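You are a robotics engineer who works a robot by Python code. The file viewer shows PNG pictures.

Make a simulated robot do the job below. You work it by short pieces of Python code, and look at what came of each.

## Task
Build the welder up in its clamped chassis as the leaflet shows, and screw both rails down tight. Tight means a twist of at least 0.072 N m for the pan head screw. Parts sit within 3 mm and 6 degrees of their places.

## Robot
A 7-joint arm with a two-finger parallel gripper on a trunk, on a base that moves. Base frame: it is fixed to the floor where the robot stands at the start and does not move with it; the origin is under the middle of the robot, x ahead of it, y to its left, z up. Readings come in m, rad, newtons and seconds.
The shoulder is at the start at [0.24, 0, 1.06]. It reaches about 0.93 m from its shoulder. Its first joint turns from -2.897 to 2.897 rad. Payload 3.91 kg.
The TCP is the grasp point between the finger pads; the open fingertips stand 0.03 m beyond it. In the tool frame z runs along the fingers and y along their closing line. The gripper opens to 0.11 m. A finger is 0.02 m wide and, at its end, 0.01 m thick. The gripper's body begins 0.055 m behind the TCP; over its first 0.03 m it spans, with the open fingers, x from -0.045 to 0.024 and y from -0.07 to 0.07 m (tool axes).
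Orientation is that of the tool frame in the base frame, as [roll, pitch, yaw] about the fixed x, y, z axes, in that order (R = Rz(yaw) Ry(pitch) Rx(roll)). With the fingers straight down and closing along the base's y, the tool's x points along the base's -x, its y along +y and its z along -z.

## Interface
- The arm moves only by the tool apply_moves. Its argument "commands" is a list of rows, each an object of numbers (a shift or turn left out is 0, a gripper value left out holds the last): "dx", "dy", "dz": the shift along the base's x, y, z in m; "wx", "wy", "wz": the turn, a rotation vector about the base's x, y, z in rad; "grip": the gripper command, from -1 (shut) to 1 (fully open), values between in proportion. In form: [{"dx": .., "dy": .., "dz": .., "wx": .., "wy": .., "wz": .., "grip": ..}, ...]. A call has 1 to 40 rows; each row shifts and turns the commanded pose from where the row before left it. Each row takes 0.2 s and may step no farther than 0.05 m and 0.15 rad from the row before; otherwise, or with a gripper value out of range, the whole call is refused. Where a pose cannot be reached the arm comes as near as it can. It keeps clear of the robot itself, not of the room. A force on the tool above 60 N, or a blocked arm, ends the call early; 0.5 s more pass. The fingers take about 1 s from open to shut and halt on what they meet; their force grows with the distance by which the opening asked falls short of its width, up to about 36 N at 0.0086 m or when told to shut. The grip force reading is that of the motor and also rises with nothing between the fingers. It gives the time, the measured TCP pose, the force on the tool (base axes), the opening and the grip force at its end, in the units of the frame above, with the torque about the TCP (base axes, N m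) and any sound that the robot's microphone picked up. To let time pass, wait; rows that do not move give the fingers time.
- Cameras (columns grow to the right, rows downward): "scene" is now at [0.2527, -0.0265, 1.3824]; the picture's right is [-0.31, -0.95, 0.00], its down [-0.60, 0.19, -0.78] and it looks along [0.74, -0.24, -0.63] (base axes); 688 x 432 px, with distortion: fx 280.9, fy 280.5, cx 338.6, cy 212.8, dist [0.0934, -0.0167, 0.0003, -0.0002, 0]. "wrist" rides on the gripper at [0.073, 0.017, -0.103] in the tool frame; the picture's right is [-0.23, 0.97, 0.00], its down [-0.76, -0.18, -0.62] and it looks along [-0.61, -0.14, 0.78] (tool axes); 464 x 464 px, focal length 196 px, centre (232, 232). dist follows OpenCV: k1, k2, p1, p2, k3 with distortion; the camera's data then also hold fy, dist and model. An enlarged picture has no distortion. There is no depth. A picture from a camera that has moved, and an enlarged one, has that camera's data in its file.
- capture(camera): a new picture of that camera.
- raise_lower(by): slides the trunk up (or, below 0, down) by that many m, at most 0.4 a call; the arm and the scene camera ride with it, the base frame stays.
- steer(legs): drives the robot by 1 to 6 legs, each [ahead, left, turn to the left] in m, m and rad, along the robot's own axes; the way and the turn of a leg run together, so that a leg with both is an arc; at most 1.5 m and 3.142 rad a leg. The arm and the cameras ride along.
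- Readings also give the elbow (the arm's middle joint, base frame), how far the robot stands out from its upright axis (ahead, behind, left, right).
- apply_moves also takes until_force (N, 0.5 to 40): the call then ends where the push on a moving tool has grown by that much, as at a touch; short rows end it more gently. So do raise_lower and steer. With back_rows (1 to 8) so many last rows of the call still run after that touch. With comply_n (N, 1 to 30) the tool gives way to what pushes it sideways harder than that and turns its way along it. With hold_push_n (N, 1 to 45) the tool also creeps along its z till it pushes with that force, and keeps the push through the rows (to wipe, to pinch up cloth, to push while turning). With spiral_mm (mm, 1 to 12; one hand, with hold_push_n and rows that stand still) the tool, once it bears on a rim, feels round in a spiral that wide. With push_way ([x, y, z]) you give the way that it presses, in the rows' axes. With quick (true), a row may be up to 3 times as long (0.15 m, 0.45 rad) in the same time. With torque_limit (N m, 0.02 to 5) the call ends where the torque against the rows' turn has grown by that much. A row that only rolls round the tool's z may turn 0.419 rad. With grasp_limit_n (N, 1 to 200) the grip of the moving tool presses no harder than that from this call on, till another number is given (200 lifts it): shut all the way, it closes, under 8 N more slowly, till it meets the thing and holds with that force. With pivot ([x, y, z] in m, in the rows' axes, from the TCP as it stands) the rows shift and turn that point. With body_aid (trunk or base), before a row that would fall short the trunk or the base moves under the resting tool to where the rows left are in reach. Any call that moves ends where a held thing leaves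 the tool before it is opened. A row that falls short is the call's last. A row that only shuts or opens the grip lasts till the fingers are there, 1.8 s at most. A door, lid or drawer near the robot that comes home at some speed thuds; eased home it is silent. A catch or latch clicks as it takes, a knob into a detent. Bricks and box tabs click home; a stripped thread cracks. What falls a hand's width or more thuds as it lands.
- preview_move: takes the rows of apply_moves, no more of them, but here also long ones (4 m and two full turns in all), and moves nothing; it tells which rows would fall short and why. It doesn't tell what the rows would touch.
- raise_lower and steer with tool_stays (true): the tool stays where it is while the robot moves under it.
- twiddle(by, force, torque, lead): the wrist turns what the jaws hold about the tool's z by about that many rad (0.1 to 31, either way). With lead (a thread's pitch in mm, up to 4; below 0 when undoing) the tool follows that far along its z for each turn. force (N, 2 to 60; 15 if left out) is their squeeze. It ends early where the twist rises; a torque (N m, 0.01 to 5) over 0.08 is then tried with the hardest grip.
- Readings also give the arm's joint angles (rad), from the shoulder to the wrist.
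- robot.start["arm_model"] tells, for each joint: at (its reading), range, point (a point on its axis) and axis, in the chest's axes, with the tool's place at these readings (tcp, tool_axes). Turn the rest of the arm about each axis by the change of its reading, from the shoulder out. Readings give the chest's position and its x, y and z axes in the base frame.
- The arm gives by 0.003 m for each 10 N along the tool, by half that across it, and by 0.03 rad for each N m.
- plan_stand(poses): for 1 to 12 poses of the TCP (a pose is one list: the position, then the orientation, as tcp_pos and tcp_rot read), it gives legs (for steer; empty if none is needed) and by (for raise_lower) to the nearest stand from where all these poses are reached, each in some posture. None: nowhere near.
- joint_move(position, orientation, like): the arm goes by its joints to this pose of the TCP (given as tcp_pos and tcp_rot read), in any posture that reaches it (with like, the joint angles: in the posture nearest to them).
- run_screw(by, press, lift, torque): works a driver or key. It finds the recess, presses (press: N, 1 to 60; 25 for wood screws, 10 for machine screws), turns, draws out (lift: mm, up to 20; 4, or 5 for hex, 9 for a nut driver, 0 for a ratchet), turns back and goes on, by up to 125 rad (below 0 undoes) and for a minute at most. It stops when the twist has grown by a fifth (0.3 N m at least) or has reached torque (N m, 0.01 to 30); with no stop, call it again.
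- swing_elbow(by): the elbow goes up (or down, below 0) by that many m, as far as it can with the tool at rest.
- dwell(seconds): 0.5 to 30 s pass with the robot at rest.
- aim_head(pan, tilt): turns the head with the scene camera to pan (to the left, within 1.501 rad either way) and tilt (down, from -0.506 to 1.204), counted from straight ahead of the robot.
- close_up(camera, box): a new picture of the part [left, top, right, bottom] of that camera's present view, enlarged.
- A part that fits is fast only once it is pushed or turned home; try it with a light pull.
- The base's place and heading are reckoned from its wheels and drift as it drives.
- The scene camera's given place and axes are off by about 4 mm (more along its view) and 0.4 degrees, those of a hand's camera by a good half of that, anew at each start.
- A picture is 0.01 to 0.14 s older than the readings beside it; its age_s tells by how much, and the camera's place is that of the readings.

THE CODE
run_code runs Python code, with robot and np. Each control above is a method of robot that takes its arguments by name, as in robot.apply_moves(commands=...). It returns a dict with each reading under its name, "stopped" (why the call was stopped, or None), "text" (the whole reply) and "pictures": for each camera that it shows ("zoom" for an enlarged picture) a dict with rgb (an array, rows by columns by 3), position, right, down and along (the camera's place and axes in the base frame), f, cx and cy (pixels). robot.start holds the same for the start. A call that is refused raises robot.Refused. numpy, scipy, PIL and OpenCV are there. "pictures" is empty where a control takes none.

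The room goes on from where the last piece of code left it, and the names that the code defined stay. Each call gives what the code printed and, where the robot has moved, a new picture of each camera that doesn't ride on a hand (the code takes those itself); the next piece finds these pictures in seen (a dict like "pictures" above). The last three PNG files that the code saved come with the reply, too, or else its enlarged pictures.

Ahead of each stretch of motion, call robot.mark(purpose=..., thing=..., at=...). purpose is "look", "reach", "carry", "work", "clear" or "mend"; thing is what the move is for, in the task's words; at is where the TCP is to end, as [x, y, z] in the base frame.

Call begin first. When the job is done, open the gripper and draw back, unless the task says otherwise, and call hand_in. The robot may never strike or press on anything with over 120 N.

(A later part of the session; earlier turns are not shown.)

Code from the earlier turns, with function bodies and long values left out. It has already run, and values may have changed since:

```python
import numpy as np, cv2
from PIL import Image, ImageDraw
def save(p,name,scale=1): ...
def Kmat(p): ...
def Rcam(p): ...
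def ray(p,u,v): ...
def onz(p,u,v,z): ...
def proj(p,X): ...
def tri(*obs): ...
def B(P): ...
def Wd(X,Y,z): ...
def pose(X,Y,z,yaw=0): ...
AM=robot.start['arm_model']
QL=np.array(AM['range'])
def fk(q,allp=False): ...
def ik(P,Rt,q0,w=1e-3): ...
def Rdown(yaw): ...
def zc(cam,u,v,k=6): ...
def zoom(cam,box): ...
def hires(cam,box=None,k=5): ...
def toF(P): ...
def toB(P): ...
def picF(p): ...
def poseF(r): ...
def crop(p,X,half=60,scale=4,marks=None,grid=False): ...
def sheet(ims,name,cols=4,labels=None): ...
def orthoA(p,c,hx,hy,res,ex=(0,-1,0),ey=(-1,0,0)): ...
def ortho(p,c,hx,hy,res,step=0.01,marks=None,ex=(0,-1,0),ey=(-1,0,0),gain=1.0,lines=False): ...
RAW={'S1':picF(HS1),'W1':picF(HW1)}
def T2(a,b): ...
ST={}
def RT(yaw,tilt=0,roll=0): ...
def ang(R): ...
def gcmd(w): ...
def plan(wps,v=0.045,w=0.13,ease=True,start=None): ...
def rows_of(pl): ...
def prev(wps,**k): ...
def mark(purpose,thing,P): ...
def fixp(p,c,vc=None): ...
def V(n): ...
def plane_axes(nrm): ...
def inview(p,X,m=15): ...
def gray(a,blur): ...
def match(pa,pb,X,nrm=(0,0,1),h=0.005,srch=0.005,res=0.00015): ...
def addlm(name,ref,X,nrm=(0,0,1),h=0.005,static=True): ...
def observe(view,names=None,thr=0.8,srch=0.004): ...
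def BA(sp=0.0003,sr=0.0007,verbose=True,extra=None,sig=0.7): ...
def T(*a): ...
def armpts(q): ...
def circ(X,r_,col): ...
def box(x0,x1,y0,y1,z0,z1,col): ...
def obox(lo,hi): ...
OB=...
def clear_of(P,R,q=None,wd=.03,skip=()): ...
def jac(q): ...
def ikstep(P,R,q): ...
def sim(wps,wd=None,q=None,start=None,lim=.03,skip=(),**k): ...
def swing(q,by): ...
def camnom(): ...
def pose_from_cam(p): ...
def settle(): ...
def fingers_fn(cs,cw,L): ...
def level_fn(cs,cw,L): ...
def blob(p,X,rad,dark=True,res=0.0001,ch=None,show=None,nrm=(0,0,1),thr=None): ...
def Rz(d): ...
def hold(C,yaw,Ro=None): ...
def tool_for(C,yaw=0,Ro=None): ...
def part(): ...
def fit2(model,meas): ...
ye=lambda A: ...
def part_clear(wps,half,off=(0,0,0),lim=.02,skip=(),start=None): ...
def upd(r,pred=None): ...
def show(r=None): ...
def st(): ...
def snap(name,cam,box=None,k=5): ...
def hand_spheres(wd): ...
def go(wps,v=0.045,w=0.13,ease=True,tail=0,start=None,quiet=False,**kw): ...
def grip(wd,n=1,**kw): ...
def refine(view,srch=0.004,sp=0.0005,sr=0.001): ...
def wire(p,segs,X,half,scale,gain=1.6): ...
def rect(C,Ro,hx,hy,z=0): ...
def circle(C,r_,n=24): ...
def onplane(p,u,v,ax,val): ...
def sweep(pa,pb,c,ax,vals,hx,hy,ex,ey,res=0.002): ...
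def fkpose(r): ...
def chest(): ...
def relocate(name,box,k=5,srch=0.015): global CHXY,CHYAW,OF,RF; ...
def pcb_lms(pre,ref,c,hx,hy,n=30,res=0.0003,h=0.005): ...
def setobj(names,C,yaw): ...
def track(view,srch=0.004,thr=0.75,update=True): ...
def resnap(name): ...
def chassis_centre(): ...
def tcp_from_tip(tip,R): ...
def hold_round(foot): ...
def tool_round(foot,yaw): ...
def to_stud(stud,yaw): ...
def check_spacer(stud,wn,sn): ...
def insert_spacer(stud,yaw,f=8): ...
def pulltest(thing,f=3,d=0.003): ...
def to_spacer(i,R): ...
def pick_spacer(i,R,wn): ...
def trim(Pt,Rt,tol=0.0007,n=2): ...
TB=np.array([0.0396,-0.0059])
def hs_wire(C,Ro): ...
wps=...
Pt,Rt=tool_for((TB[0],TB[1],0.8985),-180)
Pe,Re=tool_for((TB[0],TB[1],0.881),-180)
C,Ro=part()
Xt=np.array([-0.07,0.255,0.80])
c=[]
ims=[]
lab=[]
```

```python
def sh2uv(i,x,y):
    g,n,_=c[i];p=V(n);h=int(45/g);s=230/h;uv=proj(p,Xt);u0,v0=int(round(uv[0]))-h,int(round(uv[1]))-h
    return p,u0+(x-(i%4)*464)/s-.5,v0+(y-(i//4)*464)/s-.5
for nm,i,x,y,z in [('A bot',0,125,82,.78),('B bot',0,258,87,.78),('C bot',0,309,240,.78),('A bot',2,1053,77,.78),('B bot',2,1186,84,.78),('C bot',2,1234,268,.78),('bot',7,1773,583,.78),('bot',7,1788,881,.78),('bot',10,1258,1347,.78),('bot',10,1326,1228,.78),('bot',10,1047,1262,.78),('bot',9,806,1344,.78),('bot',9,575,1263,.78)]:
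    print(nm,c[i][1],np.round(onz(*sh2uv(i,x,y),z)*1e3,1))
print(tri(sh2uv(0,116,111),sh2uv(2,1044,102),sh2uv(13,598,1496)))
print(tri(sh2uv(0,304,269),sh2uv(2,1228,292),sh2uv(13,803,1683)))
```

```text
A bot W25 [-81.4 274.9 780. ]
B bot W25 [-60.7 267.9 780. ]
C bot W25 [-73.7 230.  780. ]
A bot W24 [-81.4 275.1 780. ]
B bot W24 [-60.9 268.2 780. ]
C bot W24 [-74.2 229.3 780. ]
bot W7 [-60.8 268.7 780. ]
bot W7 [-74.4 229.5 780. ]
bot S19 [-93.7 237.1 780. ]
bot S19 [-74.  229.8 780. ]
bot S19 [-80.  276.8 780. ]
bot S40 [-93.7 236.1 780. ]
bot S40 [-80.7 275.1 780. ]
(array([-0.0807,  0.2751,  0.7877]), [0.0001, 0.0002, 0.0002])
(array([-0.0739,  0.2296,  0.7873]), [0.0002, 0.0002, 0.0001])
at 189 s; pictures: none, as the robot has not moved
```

```python
def tor_wire(C,Ro,Rr=.0135,a=.0085,zc=.0295):
    s=[(rect(C,Ro,.021,.011,z),(255,0,255)) for z in(0,.008)]
    t=np.linspace(0,2*np.pi,48)
    for r_,y in((Rr+a,0),(Rr,a),(Rr,-a),(Rr-a,0)):
        s.append((C+np.c_[r_*np.cos(t),0*t+y,zc+r_*np.sin(t)]@Ro.T,(0,255,255)))
    return s
CT=np.array([-.07745,.2524,.780]);yT=71.0
ims=[]
for n in('W25','W7','W2','S40','S1','W9'):
    p=V(n);g=np.linalg.norm(CT-p['position'])/p['f']*1e3;h=int(55/g);ims.append(wire(p,tor_wire(CT,Rz(yT)),CT+[0,0,.025],h,300/h,1.3))
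sheet(ims,'a.png',3)
c=[]
for X in((.0005,.0784,.89),(.0005,-.0985,.89)):
    print([(n,round(np.linalg.norm(X-V(n)['position'])/V(n)['f']*1e3,2)) for n in list(RAW)[-22:] if inview(V(n),X,30)])
```

```text
[('S27', np.float64(0.4)), ('W29', np.float64(0.17)), ('S28', np.float64(0.4)), ('S31', np.float64(0.4)), ('S32', np.float64(0.39)), ('W32', np.float64(0.2)), ('S33', np.float64(0.39)), ('S35', np.float64(0.5)), ('W35', np.float64(0.25)), ('S38', np.float64(0.49)), ('S39', np.float64(0.49))]
[('S27', np.float64(0.42)), ('W29', np.float64(0.23)), ('S28', np.float64(0.42)), ('S31', np.float64(0.42)), ('S32', np.float64(0.42)), ('W32', np.float64(0.26)), ('S33', np.float64(0.42)), ('S35', np.float64(0.55)), ('W35', np.float64(0.2)), ('S38', np.float64(0.55)), ('S39', np.float64(0.55))]
at 189 s; pictures: a.png
```

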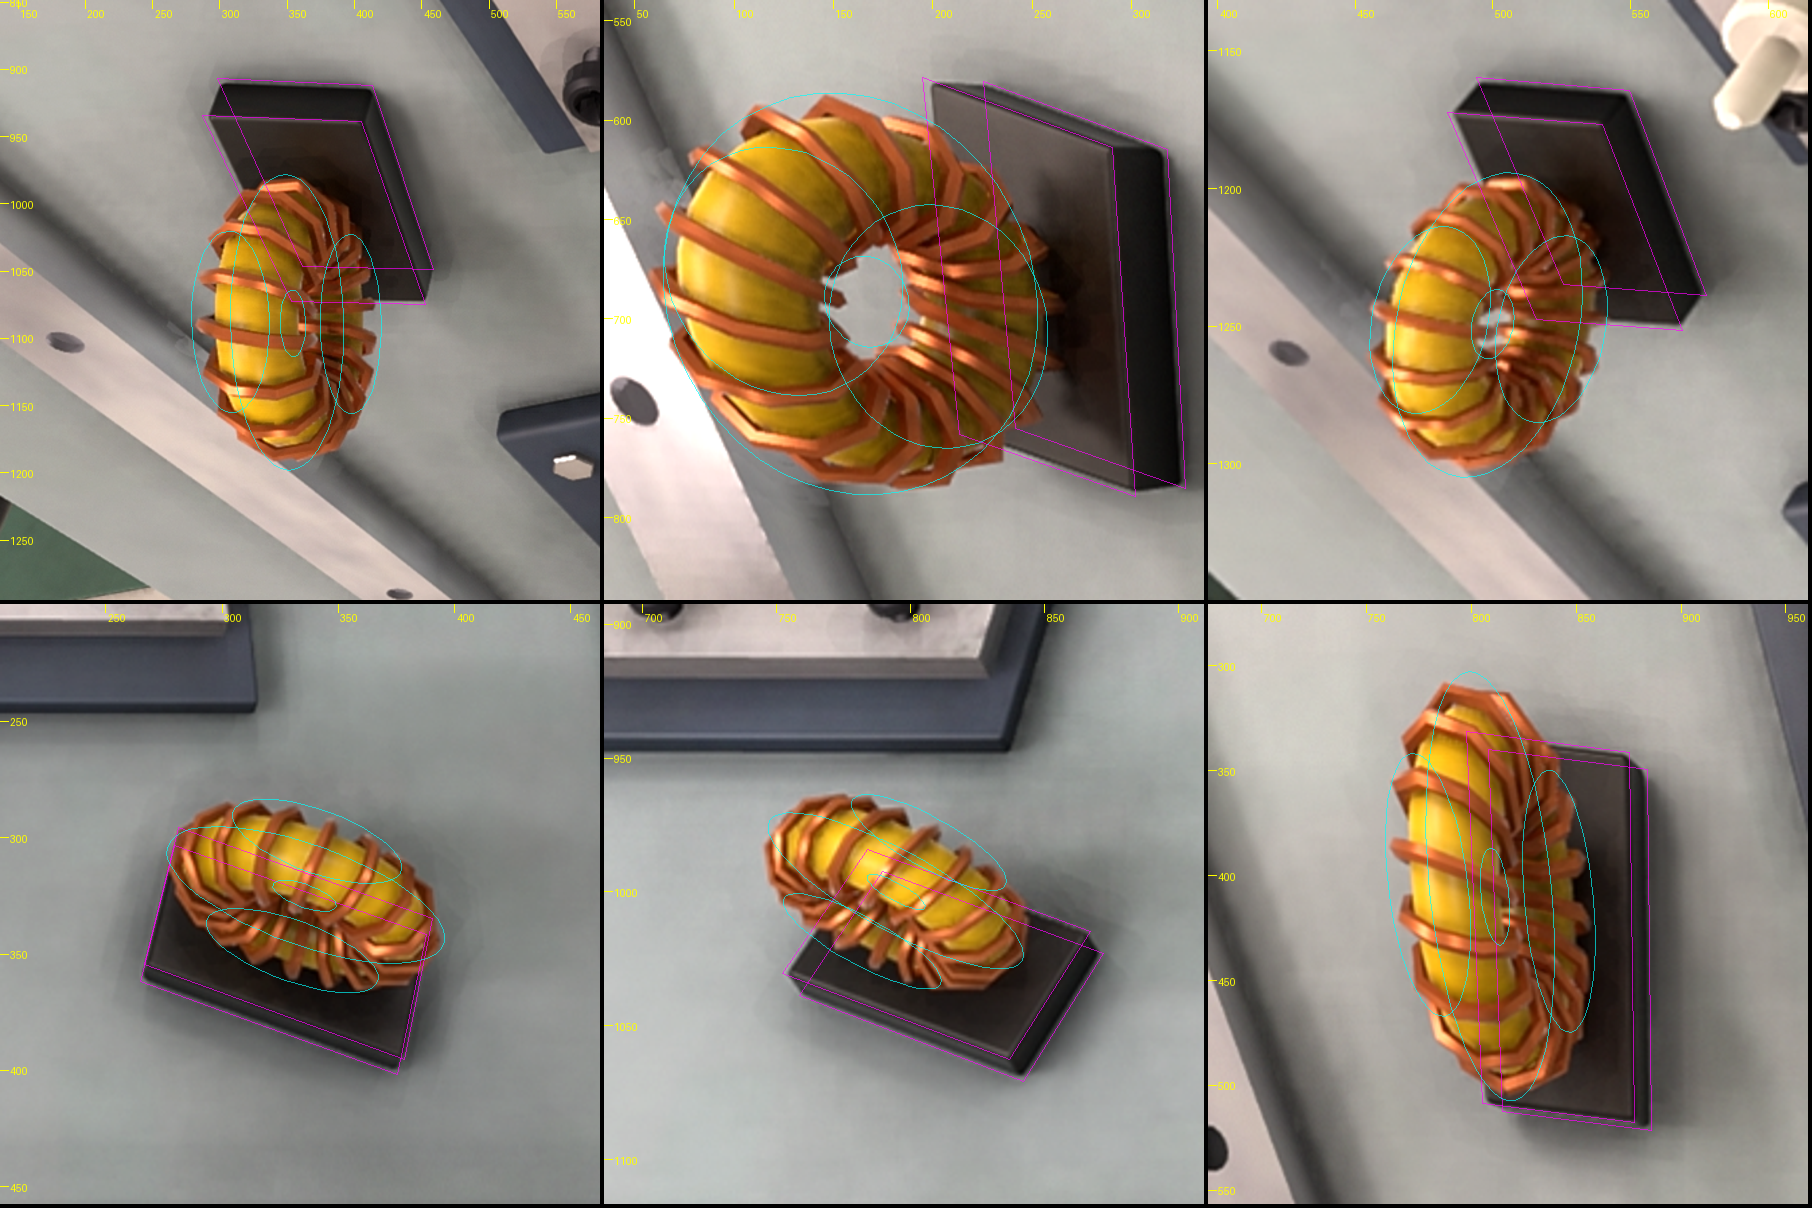

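```python
ims=[];lab=[]
for X in((.0005,.0784),(.0005,-.0985)):
    for n in('W29','W32','W35','S32'):
        ims.append(ortho(V(n),(*X,.8905),.035,.035,.00015,gain=2.0)); lab.append(n)
sheet(ims,'a.png',4,lab)
```

```text
at 189 s; pictures: a.png
```

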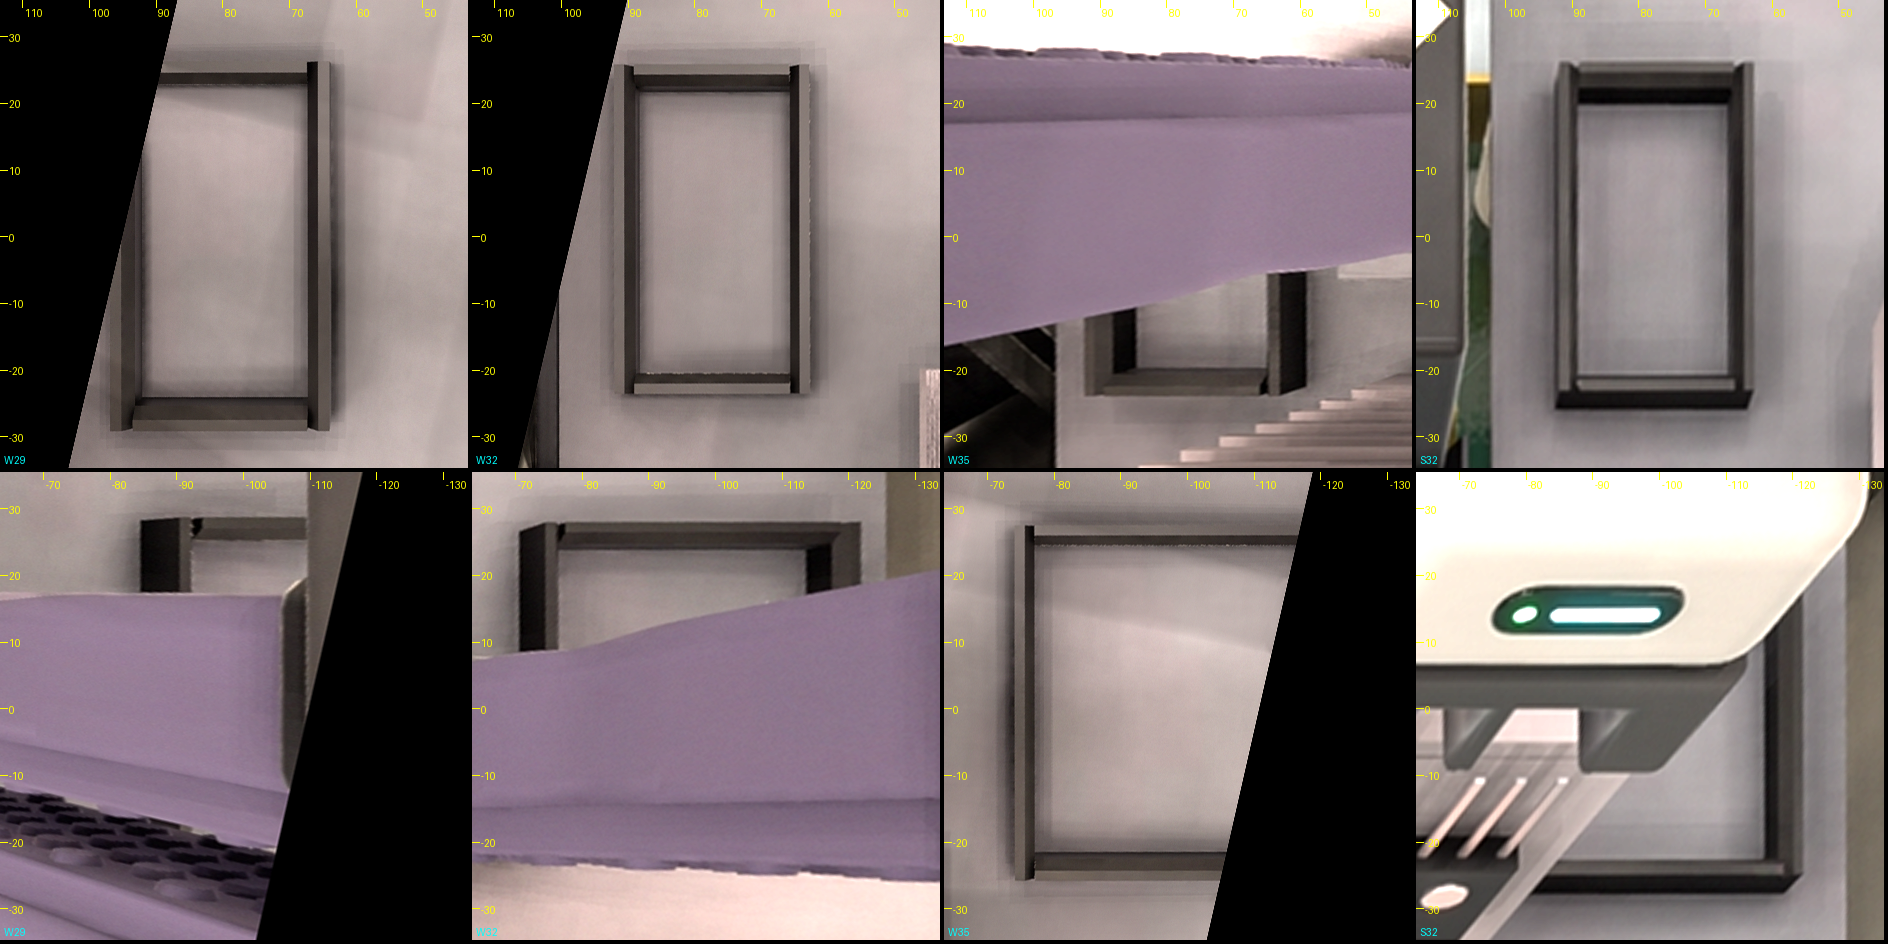

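```python
PS=np.array([.0011,.0775,.8852]);PL=np.array([.0010,-.0979,.8852])
OB['hsB']=obox((.022,-.061,.885),(.056,.049,.965))
OB['bar']=obox((-.034,.25,.78),(-.006,.415,.803))
P0=ST['P'].copy()
for yw,yw2 in((-289,-180),(-109,-180)):
    Rg=RT(yw);Pg=CT+[0,0,.021+.03]
    mid=RT((-270+yw)/2)
    wps=[(P0+[0,0,.05],None,.04,.02),((.02,.06,1.10),RT(-270+(yw+270)*.2),.04,.05),((-.04,.22,1.10),RT(-270+(yw+270)*.7),.04,.05),((Pg[0],Pg[1],.97),Rg,.04,.04),(Pg,Rg)]
    print(yw);q=sim(wps,wd=.04,skip=('hsB',));prev(wps)
    Rp=RT(yw2);Pp=PS+[0,0,.051]
    w2=[(Pg+[0,0,.1],Rg,.015),((-.05,.23,1.11),RT((yw+yw2)/2)),((Pp[0],Pp[1],1.11),Rp),(Pp,Rp)]
    q=sim(w2,wd=.015,q=q,start=(Pg,Rg))
print(armpts(ST['r']['joint angles'])[2][1])
```

```text
-289
sim: ikerr 0.0379 q [ 1.7   1.5  -2.04  2.56 -2.01  1.39  2.82] elb [-0.316 -0.007  1.117] | finger-bar 13@100%, finger-fin 14@0%, finger-bench 21@100%, finger-hsF 22@0%, forearm-wallL 25@96%, forearm-tabFL 29@96%
15 rows: would fall short: row 10, 11, 12, 13 (row 10: joint 4 at its end (1 is at the shoulder); short by 0.016 m and 0.017 rad; another posture of the arm reaches the last pose; with body_aid the robot looks for a place from which the rows are in reach)
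sim: ikerr 0.0262 q [ 1.8   1.28 -1.46  2.14 -1.76  1.82  0.3 ] elb [-0.344  0.007  1.058] | finger-fan 11@100%, finger-holder 13@100%, finger-deck 13@100%, finger-hsB 14@97%, finger-hsF 15@97%, body-wallL 15@97%, finger-bench 21@0%, body-tabBL 21@97%, body-tabFL 23@97%, finger-bar 25@0%, finger-fin 25@100%, body-hsB 26@100%, body-hsF 26@100%, box-hsF 30@100%
-109
sim: ikerr 0.0286 q [ 1.82  1.26 -1.98  2.56 -2.08  1.62 -0.44] elb [-0.351  0.016  1.034] | finger-bar 13@100%, finger-fin 14@0%, finger-bench 21@100%, finger-hsF 22@0%
28 rows: would fall short: row 22, 23, 24, 25, 27 (row 22: joint 4 at its end (1 is at the shoulder); short by 0.011 m and 0.07 rad; another posture of the arm reaches the last pose; with body_aid the robot looks for a place from which the rows are in reach)
sim: ikerr 0.0258 q [ 1.8   1.32 -1.48  2.14 -1.74  1.78  0.31] elb [-0.346  0.003  1.073] | finger-fan 11@100%, finger-holder 13@100%, finger-deck 13@100%, finger-hsB 14@96%, finger-hsF 15@96%, body-wallL 15@96%, finger-bench 21@0%, body-tabBL 21@96%, body-tabFL 23@96%, finger-bar 25@0%, finger-fin 25@100%, body-hsB 26@100%, body-hsF 26@100%, box-hsF 30@100%
[-0.3004  0.3515  1.159 ]
at 189 s; pictures: scene
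```

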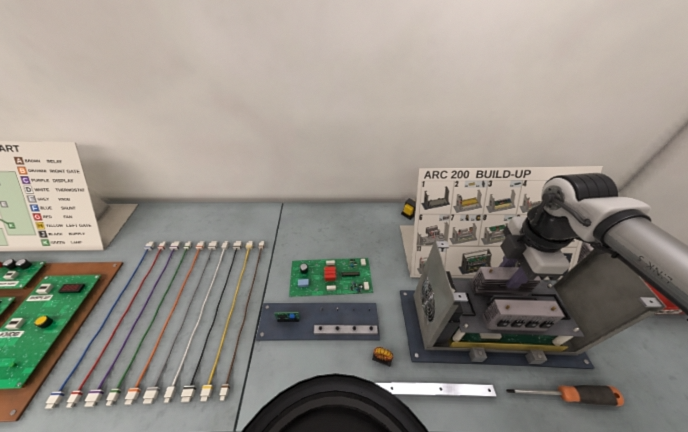

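```python
snap('S41','scene',[370,170,450,250],k=6)
Xt=np.array([0.375,0.11,0.805])
c=[]
for n in RAW:
    p=V(n)
    if inview(p,Xt,10):
        d=np.linalg.norm(Xt-p['position']); c.append((d/p['f']*1e3,n,np.round(p['position'],2)))
c.sort(key=lambda a:a[0])
print([(n,pos) for g,n,pos in c])
c=[a for a in c if a[1] in('W33','W34','S37','S41','W2','W31','W30','W3')]
ims=[];lab=[]
for g,n,pos in c[:6]:
    p=V(n); h=int((70 if n[0]=='W' else 45)/g); q=dict(p); q['rgb']=np.clip(p['rgb']*1.7,0,255).astype(np.uint8); ims.append(crop(q,Xt,h,320/h,grid=50)); lab.append(n)
sheet(ims,'a.png',3,lab)
```

```text
[('W34', array([0.39, 0.21, 0.96])), ('W33', array([0.39, 0.21, 1.01])), ('W7', array([0.16, 0.26, 1.04])), ('W2', array([0.24, 0.46, 1.09])), ('W35', array([ 0.02, -0.08,  1.08])), ('S30', array([-0.32,  0.17,  1.48])), ('S41', array([-0.29,  0.35,  1.47])), ('S36', array([-0.29,  0.35,  1.47])), ('S37', array([-0.29,  0.35,  1.47])), ('S11', array([-0.34,  0.  ,  1.47])), ('S7', array([-0.34,  0.  ,  1.48])), ('S1', array([-0.34,  0.  ,  1.38])), ('S38', array([-0.29,  0.35,  1.47])), ('S39', array([-0.29,  0.35,  1.47])), ('S15', array([-0.32,  0.02,  1.47])), ('S20', array([-0.32,  0.17,  1.47])), ('S35', array([-0.29,  0.35,  1.47])), ('S2', array([-0.34,  0.  ,  1.47])), ('S3', array([-0.34,  0.  ,  1.48])), ('S13', array([-0.32, -0.14,  1.47])), ('W1', array([-0.11,  0.02,  1.35]))]
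at 189 s; pictures: a.png
```

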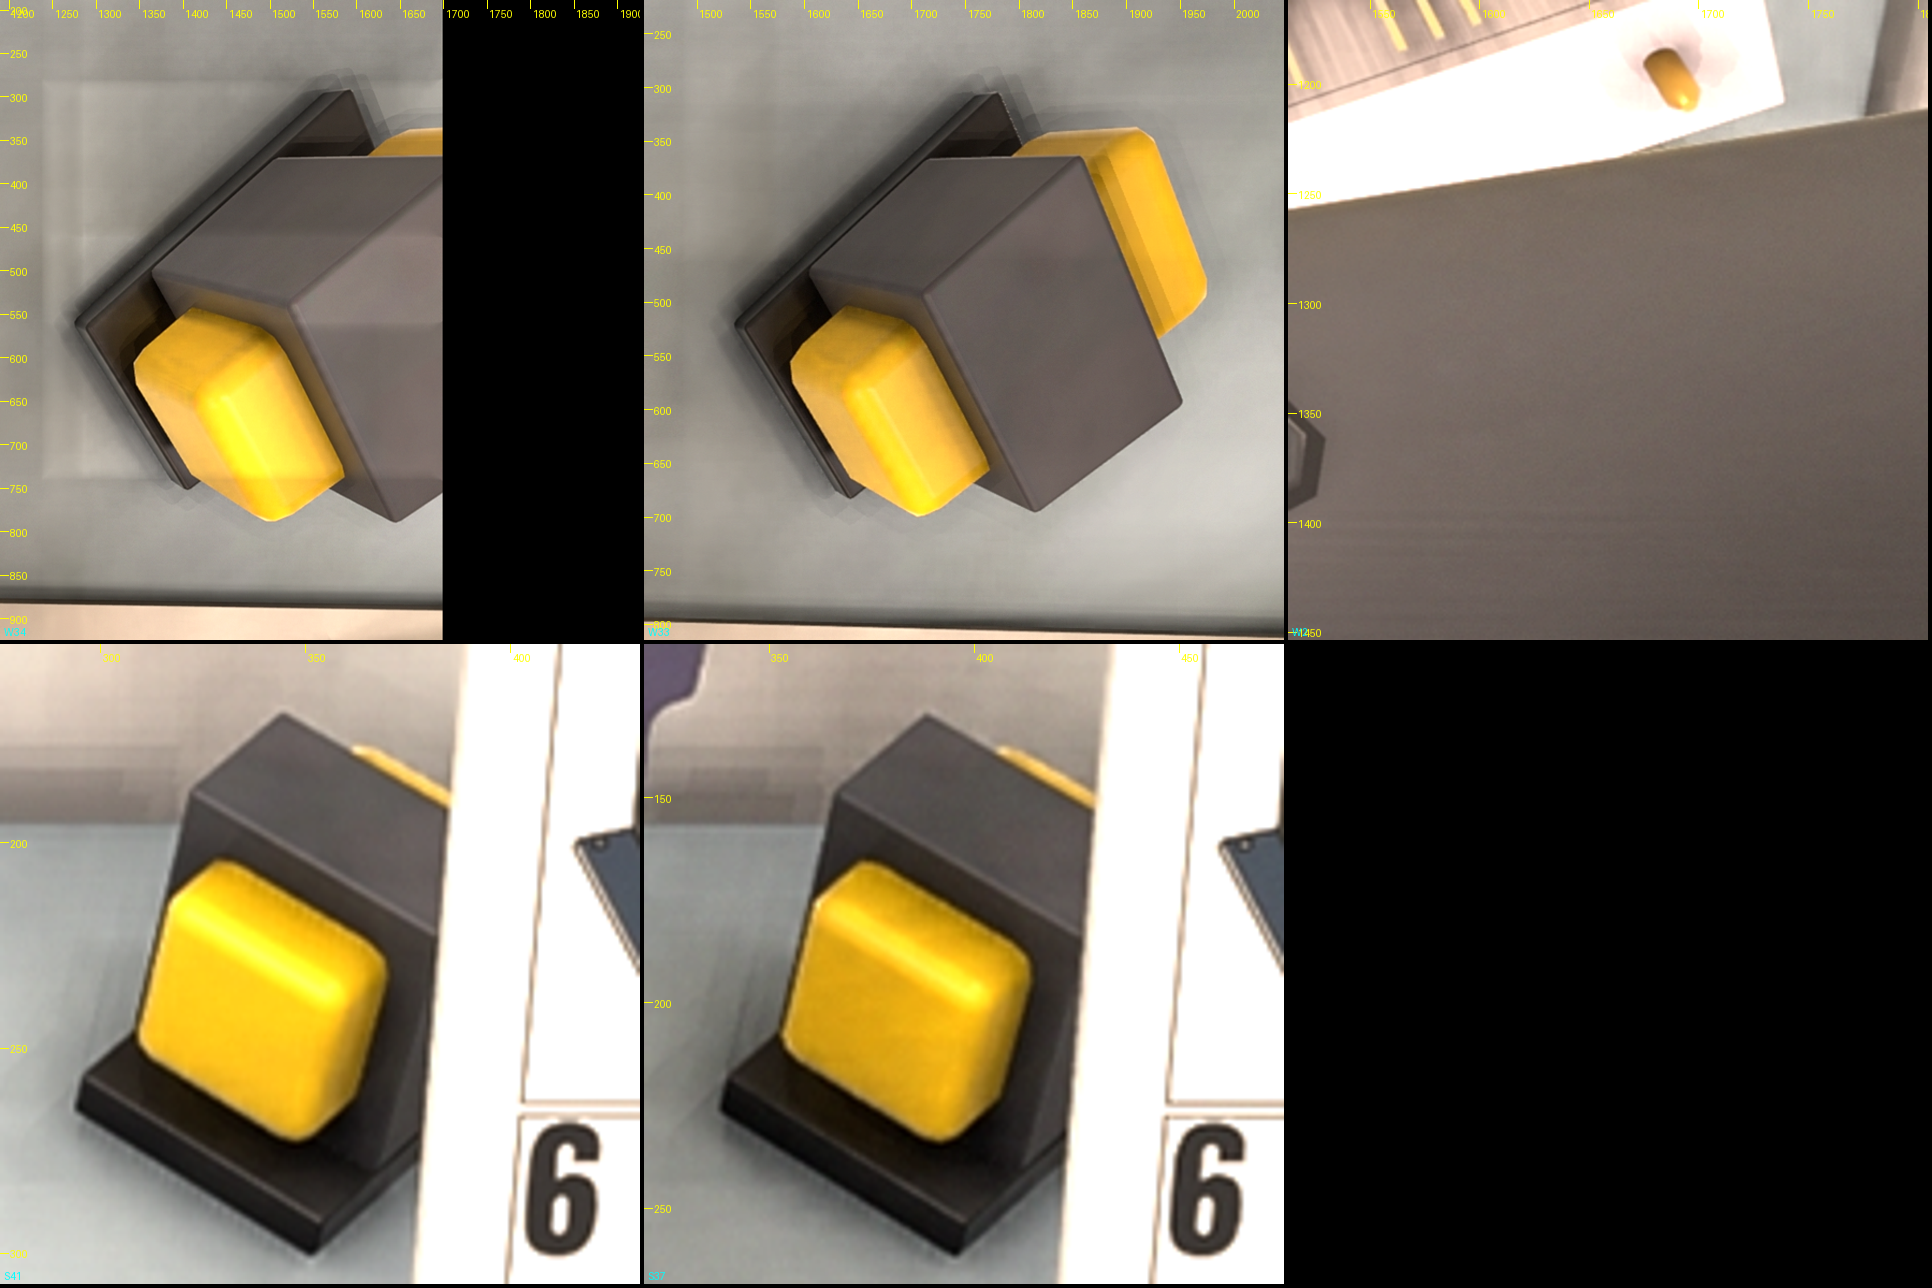

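```python
def s2(i,x,y):
    g,n,_=c[i];p=V(n);h=int((70 if n[0]=='W' else 45)/g);s=320/h;uv=proj(p,Xt);u0,v0=int(round(uv[0]))-h,int(round(uv[1]))-h
    return p,u0+(x-(i%3)*644)/s-.5,v0+(y-(i//3)*644)/s-.5
pr=lambda a:print(np.round(a[0]*1e3,1),a[1])
pr(tri(s2(0,290,306),s2(1,923,294),s2(4,835,795)))
pr(tri(s2(1,1081,156),s2(4,926,713)))
pr(tri(s2(0,396,522),s2(1,1035,512)))
for a in [(1,1183,403),(1,1035,512),(1,923,294),(1,1081,156)]: print(np.round(onz(*s2(*a),.836)*1e3,1))
for a in [(1,734,325),(1,996,91),(4,719,1110),(4,958,1257)]: print(np.round(onz(*s2(*a),.780)*1e3,1))
```

```text
[379.8 131.5 832.8] [0.0003, 0.0006, 0.0005]
[395.4 116.8 833.3] [0.0005, 0.0005]
[352.1 102.1 831.1] [0.0003, 0.0003]
[368.4  90.1 836. ]
[353.4 105.  836. ]
[380.4 132.4 836. ]
[395.4 117.7 836. ]
[371.3 139.5 780. ]
[404.6 104.9 780. ]
[371.7 140.3 780. ]
[344.3 112.  780. ]
at 189 s; pictures: none, as the robot has not moved
```

```python
def tr_wire(C,Ro,H=.0525):
    s=[(rect(C,Ro,.0235,.0198,z),(255,0,255)) for z in(0,.005)]+[(rect(C,Ro,.0107,.0198,z),(0,255,255)) for z in(.005,H)]+[(rect(C,Ro,.0225,.015,z),(0,255,0)) for z in(.012,.045)]
    return s
CX=np.array([.3745,.1088,.780]);yX=-45.0
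ims=[]
for n in('W34','W33','S37'):
    p=V(n);g=np.linalg.norm(CX-p['position'])/p['f']*1e3;h=int((75 if n[0]=='W' else 50)/g);ims.append(wire(p,tr_wire(CX,Rz(yX)),CX+[0,0,.025],h,320/h,1.7))
sheet(ims,'a.png',3)
```

```text
at 189 s; pictures: a.png
```

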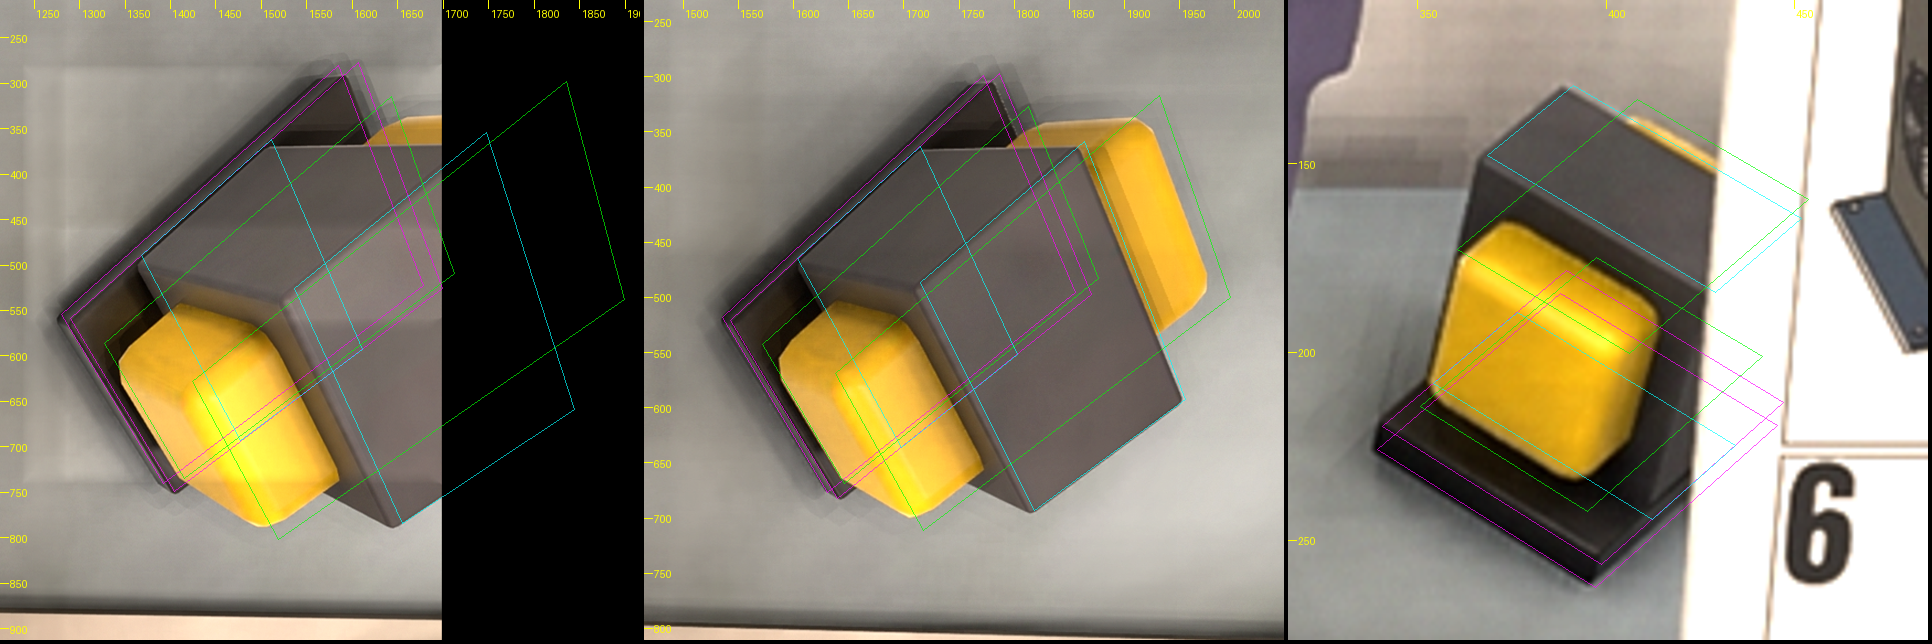

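```python
print(ST['r']['text'])
print(AM)
```

```text
time: 189.3
tcp_pos: [0.8603, -0.4599, 0.9678]
tcp_rot: [-3.137, 0.0, -1.874]
contact_force: [1.0, -0.4, -2.4]
wrist_torque: [0.02, 0.0, -0.02]
grip_width: 0.0286
finger_force: 36.5
joint angles: [1.733, 1.745, -1.667, 1.847, -1.429, 1.429, 1.669]
elbow: [0.5162, -0.3517, 1.2164]
joints allow a turn about the tool's z of: [1.222, -4.538]
trunk travel left (down, up): [-0.674, 0.009]
robot x, y, heading: [0.4145, 0.0546, -0.301]
stands out: [0.633, 0.34, 0.34, 0.458]
chest position: [0.5477, 0.0092, 1.159]
chest axes: [[0.9556, -0.2948, -0.0001], [0.2948, 0.9556, 0.0001], [0.0, -0.0001, 1.0]]
head pan, tilt: [0.0, 0.801]
stopped in row 8: the force on the tool changed by as much as was asked; the commanded pose now lies on the row's line, as far along as the tool got
{'at': [1.18735, 2.13663, -0.83531, 1.80711, -0.76253, 2.00992, -2.10818], 'range': [[-2.86234, 2.86234], [-1.15192, 2.16421], [-2.56563, 2.56563], [0.03491, 2.56563], [-2.86234, 2.86234], [-2.00713, 2.00713], [-3.00197, 3.00197]], 'point': [[0.1, 0.0, 0.1], [0.1, 0.0, 0.0], [0.1341, -0.0845, 0.0579], [0.2332, -0.2603, 0.213], [0.302, -0.1925, 0.285], [0.4155, -0.0023, 0.3891], [0.4155, -0.0022, 0.3191]], 'axis': [[0.0, 0.0, -1.0], [-0.9274, -0.3741, 0.0], [0.3158, -0.7828, 0.5361], [-0.771, 0.1177, 0.6259], [0.4638, 0.7773, 0.4251], [-0.859, 0.512, 0.0009], [-0.0008, 0.0004, -1.0]], 'slides': [False, False, False, False, False, False, False], 'tcp': [0.4154, -0.0022, 0.1841], 'tool_axes': [[-1.0, 0.0001, 0.0008], [0.0001, 1.0, 0.0004], [-0.0008, 0.0004, -1.0]]}
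at 189 s; pictures: none, as the robot has not moved
```

```python
CX=np.array([.3739,.1092,.780]);yX=-45.0
OB['gussetL']=None;OB.pop('gussetL')
def postures(P,R,q0,wd,skip=(),n=40):
    """all elbow places for this pose, from q0's branch"""
    q,e=np.array(q0,float),1
    for k in range(4): q,e=ikstep(P,R,q)
    if e>1e-3: return []
    out=[q]
    for sg in(1,-1):
        qq=q.copy();pn=None
        for it in range(n):
            nv=np.linalg.svd(jac(qq)[2])[2][-1]
            nv=nv*(np.sign(nv@pn) if pn is not None else sg);pn=nv
            q2,e=ikstep(P,R,qq+nv*.12)
            if e>1e-4 or (q2<=QL[:,0]+.02).any() or (q2>=QL[:,1]-.02).any(): break
            qq=q2;out.append(qq)
    res=[]
    for qq in out:
        cl=clear_of(P,R,qq,wd,skip);k=min((k for k in cl if k[0] in('forearm','elbow','upper','wrist')),key=cl.get);res.append((cl[k],k,qq))
    return res
q0=[0.69,1.77,-2.19,1.14,-1.09,1.12,0.03]
for sh in[(0,0),(.02,0),(.04,0),(.04,.1),(.02,-.1),(.04,-.1),(0,-.2),(.02,-.2),(.04,-.2)]:
    ST['simshift']=np.array([*sh,.008])
    for yw in(45,):
      for tl in(0,4):
        R=RT(yw,tl);P=tcp_from_tip(CX+[0,0,.028],R)
        res=postures(P,R,[0.69,1.77,-2.19,1.14,-1.09,1.12,2.6],.055)
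        if res:
            b=max(res,key=lambda a:a[0]);print(sh,yw,tl,'%.0f'%(b[0]*1e3),b[1],np.round(b[2],2),np.round(armpts(b[2])[2][3],2))
        else: print(sh,yw,tl,'no')
ST['simshift']=0
R=RT(45);P=tcp_from_tip(CX+[0,0,.028],R);print({k:round(v*1e3) for k,v in clear_of(P,R,None,.055).items() if v<.04})
```

```text
(0, 0) 45 0 no
(0, 0) 45 4 no
(0.02, 0) 45 0 10 ('forearm', 'leaflet') [ 0.54  1.63 -2.49  0.6  -0.72  1.16  2.2 ] [0.04 0.18 1.16]
(0.02, 0) 45 4 4 ('wrist', 'wallBack') [ 0.52  1.56 -2.29  0.49 -0.98  1.28  2.24] [0.04 0.2  1.14]
(0.04, 0) 45 0 15 ('wrist', 'wallBack') [ 0.61  1.71 -2.5   0.8  -0.74  1.08  2.26] [0.05 0.16 1.19]
(0.04, 0) 45 4 4 ('wrist', 'wallBack') [ 0.64  1.61 -2.22  0.74 -1.08  1.23  2.35] [0.05 0.16 1.16]
(0.04, 0.1) 45 0 no
(0.04, 0.1) 45 4 no
(0.02, -0.1) 45 0 15 ('wrist', 'wallBack') [ 0.53  1.7  -2.35  0.88 -0.92  1.1   2.5 ] [0.04 0.09 1.19]
(0.02, -0.1) 45 4 4 ('wrist', 'wallBack') [ 0.52  1.63 -2.22  0.81 -1.09  1.22  2.53] [0.05 0.1  1.17]
(0.04, -0.1) 45 0 15 ('wrist', 'wallBack') [ 0.61  1.72 -2.28  1.03 -1.02  1.08  2.58] [0.05 0.07 1.2 ]
(0.04, -0.1) 45 4 4 ('wrist', 'wallBack') [ 0.58  1.68 -2.23  0.96 -1.1   1.17  2.6 ] [0.06 0.08 1.19]
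(0, -0.2) 45 0 15 ('wrist', 'wallBack') [ 0.34  1.7  -2.42  0.83 -0.84  1.09  2.6 ] [0.05 0.05 1.19]
(0, -0.2) 45 4 4 ('wrist', 'wallBack') [ 0.34  1.61 -2.21  0.73 -1.08  1.25  2.64] [0.05 0.06 1.16]
(0.02, -0.2) 45 0 15 ('wrist', 'wallBack') [ 0.47  1.68 -2.2   0.99 -1.1   1.12  2.74] [0.05 0.02 1.18]
(0.02, -0.2) 45 4 4 ('wrist', 'wallBack') [ 0.41  1.66 -2.22  0.91 -1.09  1.2   2.72] [0.06 0.03 1.18]
(0.04, -0.2) 45 0 15 ('wrist', 'wallBack') [ 0.51  1.72 -2.22  1.12 -1.11  1.08  2.8 ] [ 0.07 -0.    1.2 ]
(0.04, -0.2) 45 4 4 ('wrist', 'wallBack') [ 0.46  1.71 -2.23  1.05 -1.11  1.16  2.79] [0.07 0.02 1.19]
{('finger', 'bench'): 28, ('body', 'wallBack'): 8, ('box', 'wallBack'): 21, ('flange', 'wallBack'): 29, ('finger', 'wallBack'): 31, ('wrist', 'wallBack'): 15, ('camera', 'leaflet'): 39, ('finger', 'stand'): 35}
at 189 s; pictures: none, as the robot has not moved
```

```python
c=[]
for n in RAW:
    p=V(n)
    for X in[(-.17,.15,.1),(-.17,.4,.1),(-.17,-.2,.1),(-.17,-.5,.1)]:
        if inview(p,X,10): c.append(n);break
print(c)
ims=[]
for n in c[:9]:
    im=Image.fromarray(RAW[n]['rgb']);s=620/max(im.size);ims.append(im.resize((int(im.width*s),int(im.height*s))))
ims.append(Image.fromarray(robot.start['pictures']['scene']['rgb']).resize((620,389)));ims.append(Image.fromarray(robot.start['pictures']['wrist']['rgb']).resize((620,620)))
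sheet(ims,'a.png',3,c[:9]+['start','startw'])
```

```text
['W1', 'W2', 'W3', 'W4', 'W5', 'W6', 'W7', 'W8', 'W9', 'W10', 'W11', 'W12', 'W13', 'W14', 'W15', 'W16', 'W17', 'W18', 'W19', 'W20', 'W21', 'W22', 'W23', 'W24', 'W25', 'W26', 'W27', 'W28', 'W29', 'W30', 'W31', 'W32', 'W33', 'W34', 'W35']
at 189 s; pictures: none, as the robot has not moved
```

View /workdir/runs/start0/a.png

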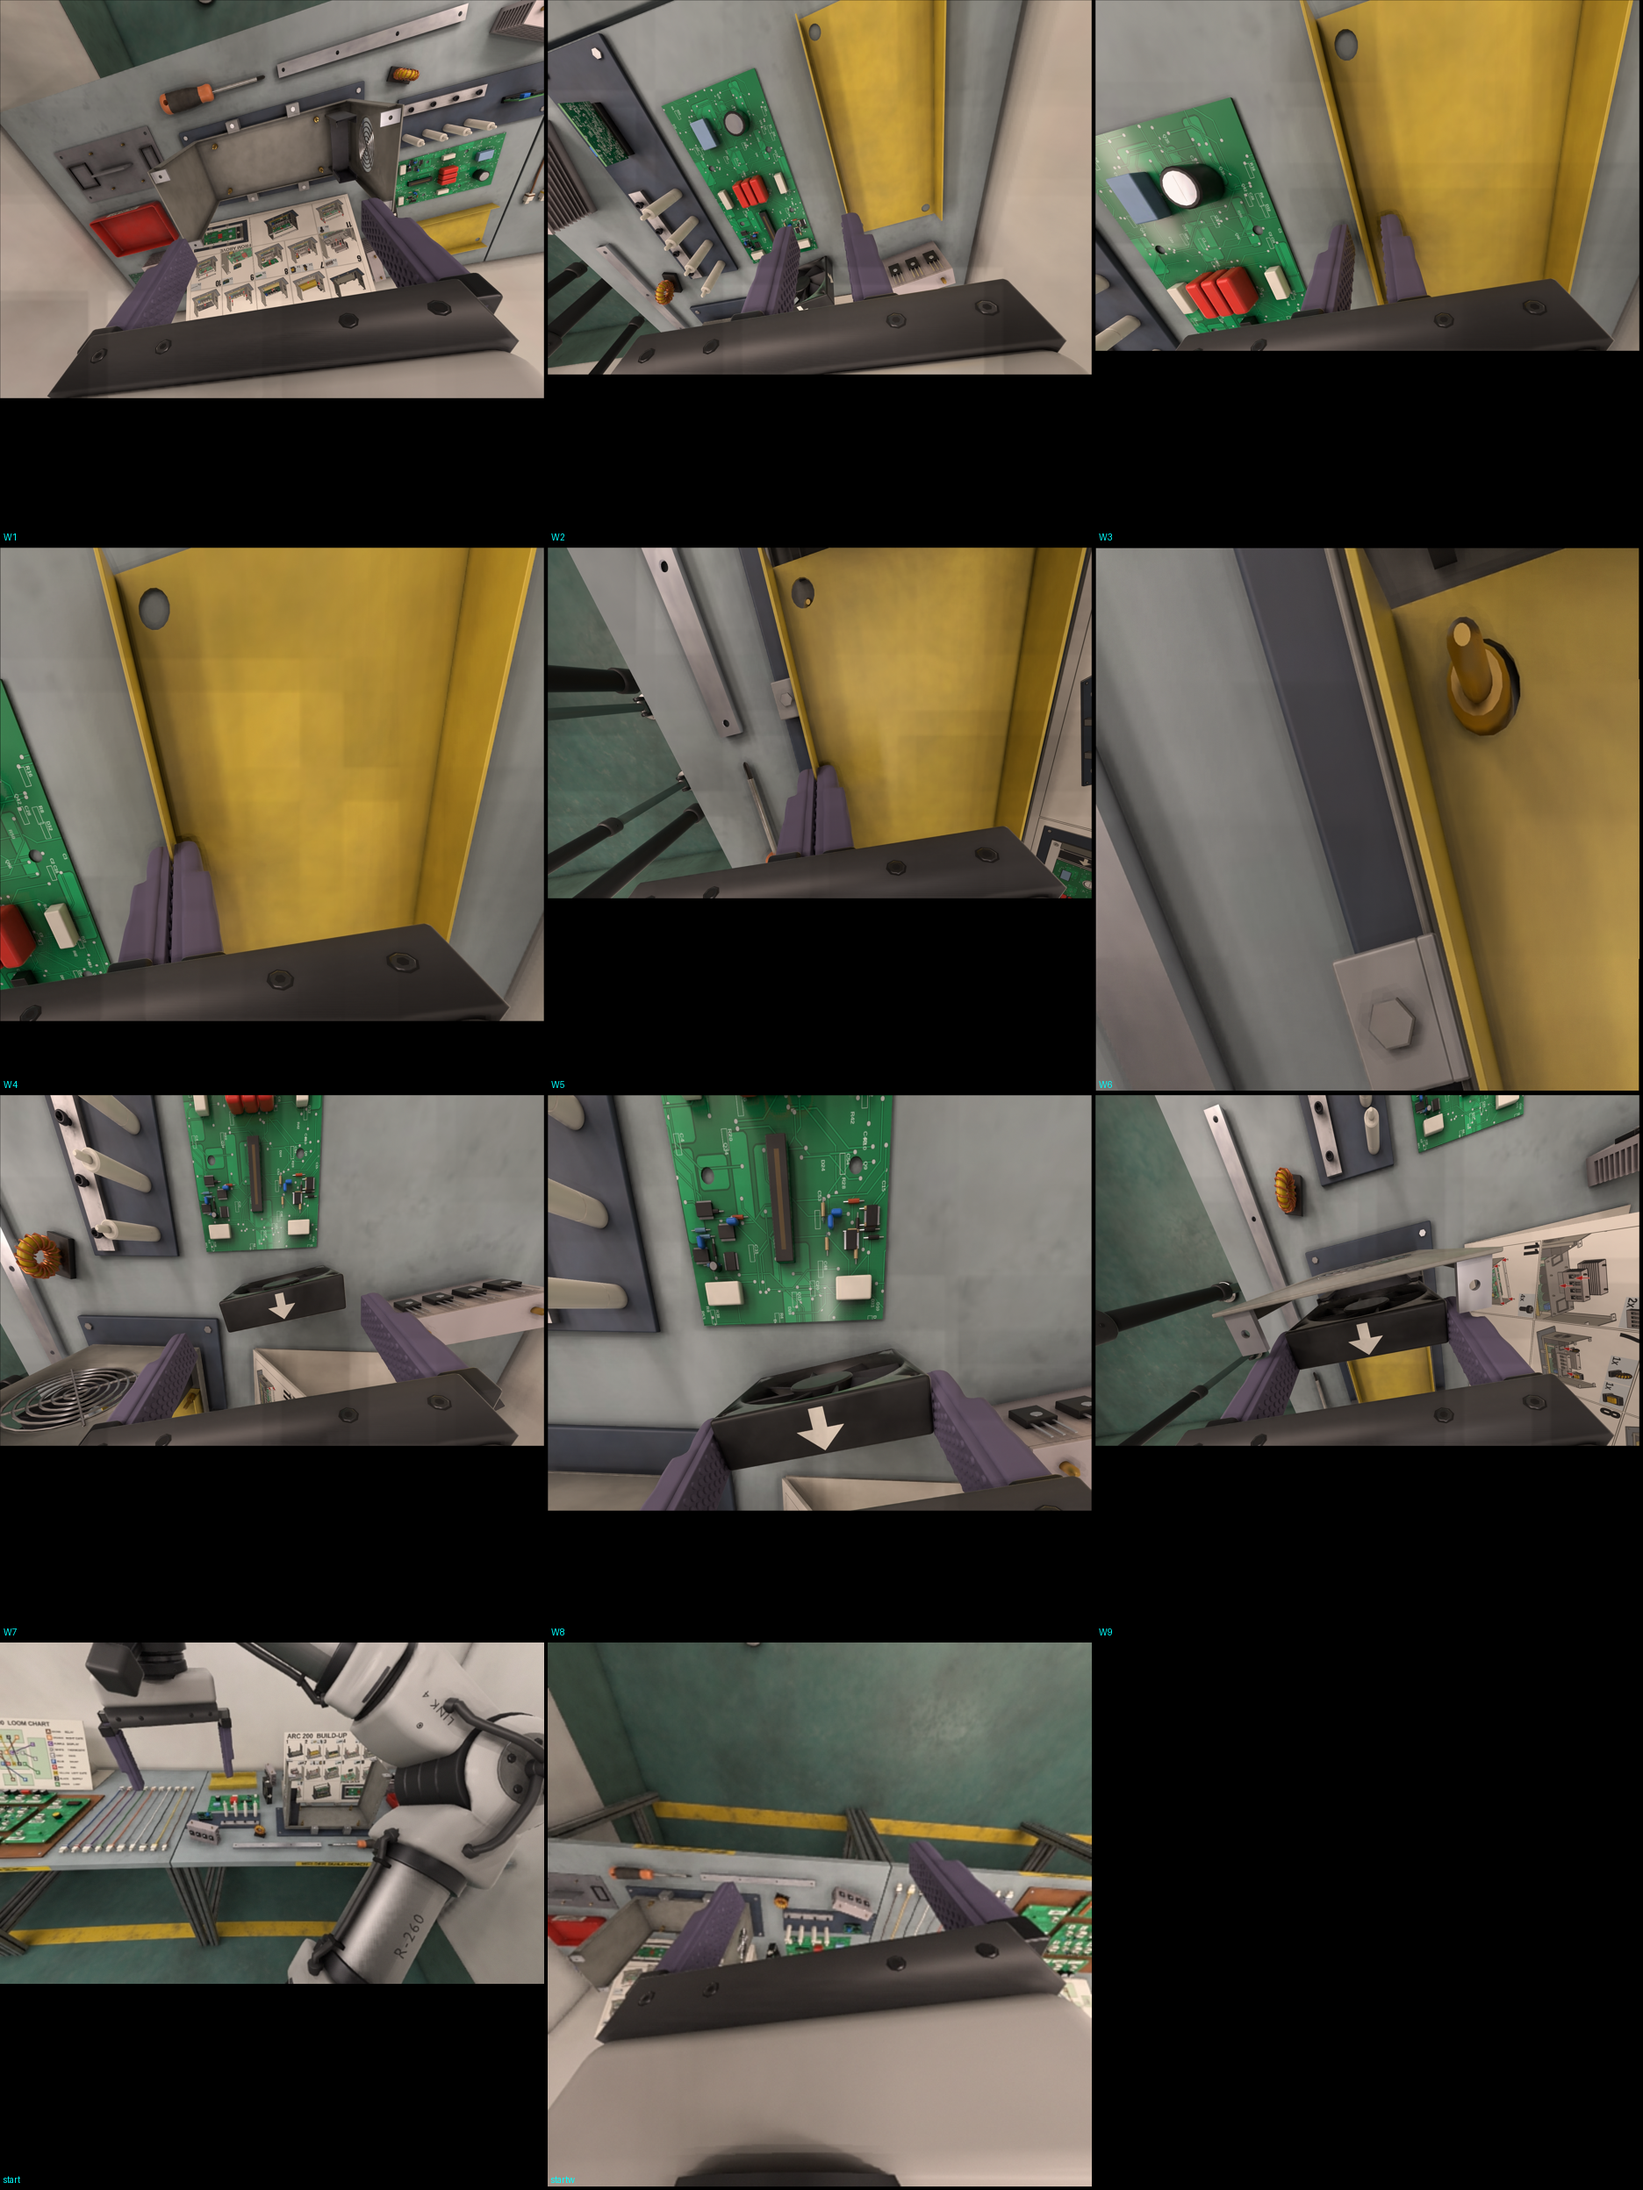

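```python
for sh in[(0,-.2),(.02,-.1),(.02,-.15),(.02,-.2),(.02,-.25),(.02,-.3),(.03,-.2)]:
    ST['simshift']=np.array([*sh,.0])
    R=RT(45,-1);P=tcp_from_tip(CX+[0,0,.028],R)
    res=postures(P,R,[0.69,1.77,-2.19,1.14,-1.09,1.12,2.6],.055)
    L=[(round(armpts(q_)[2][3][2],3),round(min(clear_of(P,R,q_,.055)[(g,'leaflet')] for g in('forearm','elbow'))*1e3),round(q_[6],2),round(q_[2],2)) for _,_,q_ in res]
    L.sort(reverse=True);print(sh,[tuple(float(x) for x in a) for a in L[:14:2]])
ST['simshift']=0
```

```text
(0, -0.2) [(1.194, 16.0, 2.58, -2.48), (1.182, 13.0, 2.63, -2.33), (1.167, 9.0, 2.67, -2.18), (1.15, 3.0, 2.7, -2.03), (1.132, -4.0, 2.72, -1.88), (1.112, -11.0, 2.73, -1.73), (1.092, -18.0, 2.73, -1.58)]
(0.02, -0.1) [(1.2, 16.0, 2.45, -2.48), (1.187, 13.0, 2.5, -2.34), (1.172, 9.0, 2.54, -2.19), (1.154, 4.0, 2.57, -2.04), (1.135, -3.0, 2.59, -1.89), (1.114, -10.0, 2.6, -1.74), (1.093, -17.0, 2.6, -1.59)]
(0.02, -0.15) [(1.209, 19.0, 2.55, -2.48), (1.196, 15.0, 2.6, -2.34), (1.179, 12.0, 2.65, -2.19), (1.16, 6.0, 2.68, -2.05), (1.139, -2.0, 2.7, -1.9), (1.116, -10.0, 2.71, -1.75), (1.093, -18.0, 2.7, -1.6)]
(0.02, -0.2) [(1.214, 21.0, 2.64, -2.48), (1.2, 17.0, 2.7, -2.34), (1.183, 14.0, 2.74, -2.2), (1.163, 7.0, 2.77, -2.05), (1.141, -1.0, 2.8, -1.9), (1.118, -9.0, 2.8, -1.76), (1.093, -18.0, 2.8, -1.61)]
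(0.02, -0.25) [(1.216, 22.0, 2.72, -2.48), (1.201, 19.0, 2.78, -2.34), (1.184, 15.0, 2.82, -2.2), (1.164, 8.0, 2.86, -2.05), (1.142, 0.0, 2.88, -1.91), (1.118, -9.0, 2.89, -1.76), (1.093, -17.0, 2.88, -1.61)]
(0.02, -0.3) [(1.213, 22.0, 2.79, -2.48), (1.199, 20.0, 2.85, -2.34), (1.182, 15.0, 2.89, -2.19), (1.162, 8.0, 2.93, -2.05), (1.14, 1.0, 2.95, -1.9), (1.117, -8.0, 2.95, -1.76), (1.093, -16.0, 2.95, -1.61)]
(0.03, -0.2) [(1.223, 23.0, 2.66, -2.48), (1.208, 19.0, 2.72, -2.34), (1.19, 16.0, 2.77, -2.2), (1.169, 9.0, 2.81, -2.06), (1.146, 1.0, 2.83, -1.91), (1.12, -8.0, 2.84, -1.77), (1.094, -18.0, 2.83, -1.63)]
at 189 s; pictures: none, as the robot has not moved
```

```python
P0=ST['P'].copy()
wps=[(P0+[0,0,.07],None,.04,.03),((.08,.06,1.11),RT(-280),.062,.06),((.30,.33,1.13),RT(-315),.062)]
q=sim(wps,wd=.04,skip=('hsB',));prev(wps)
mark('clear','heat sink',P0+[0,0,.12])
ST['load']=0
grip(.04); ST['cmd']=None
mark('reach','transformer',tcp_from_tip(CX+[0,0,.029],RT(45)))
r=go(wps)
```

```text
sim: ikerr 0.0000 q [ 0.68  2.03 -1.72  1.25 -1.09  1.59  2.89] elb [-0.025  0.174  1.313] | finger-fin 14@0%, finger-hsF 22@0%
14 rows: every row is in reach
t=190.0 P [ 36.   -4.4 967.8] ypr [89.9   0.01  0.23] F [ 0.3 -0.  -0.6] T [ 0.03 -0.02  0.01] w 39.2 ff 0.0 elb [-0.322 -0.005  1.216] q [ 1.73  1.74 -1.67  1.84 -1.43  1.43  1.67]
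     tcp (0.0 0.0 0.0) cam (0.6 0.8 -0.1) fk (0.8 -1.1 0.7) pred (0.0 0.0 -0.0) chest z 1.1591
   > mean force: [-0.31, -0.49, -0.6]
t=193.3 P [ 299.3  330.  1129.9] ypr [44.95  0.29 -0.11] F [-0.2  0.3 -0.1] T [-0.   -0.02 -0.01] w 61.5 ff 0.1 elb [-0.019  0.166  1.292] q [ 0.69  1.95 -1.61  1.24 -1.19  1.66  2.92]
     tcp (0.3 -0.1 -0.2) cam (-0.3 1.8 -0.1) fk (0.2 -0.7 0.9) pred (0.7 0.0 0.1) chest z 1.1604
at 193 s; pictures: scene
```

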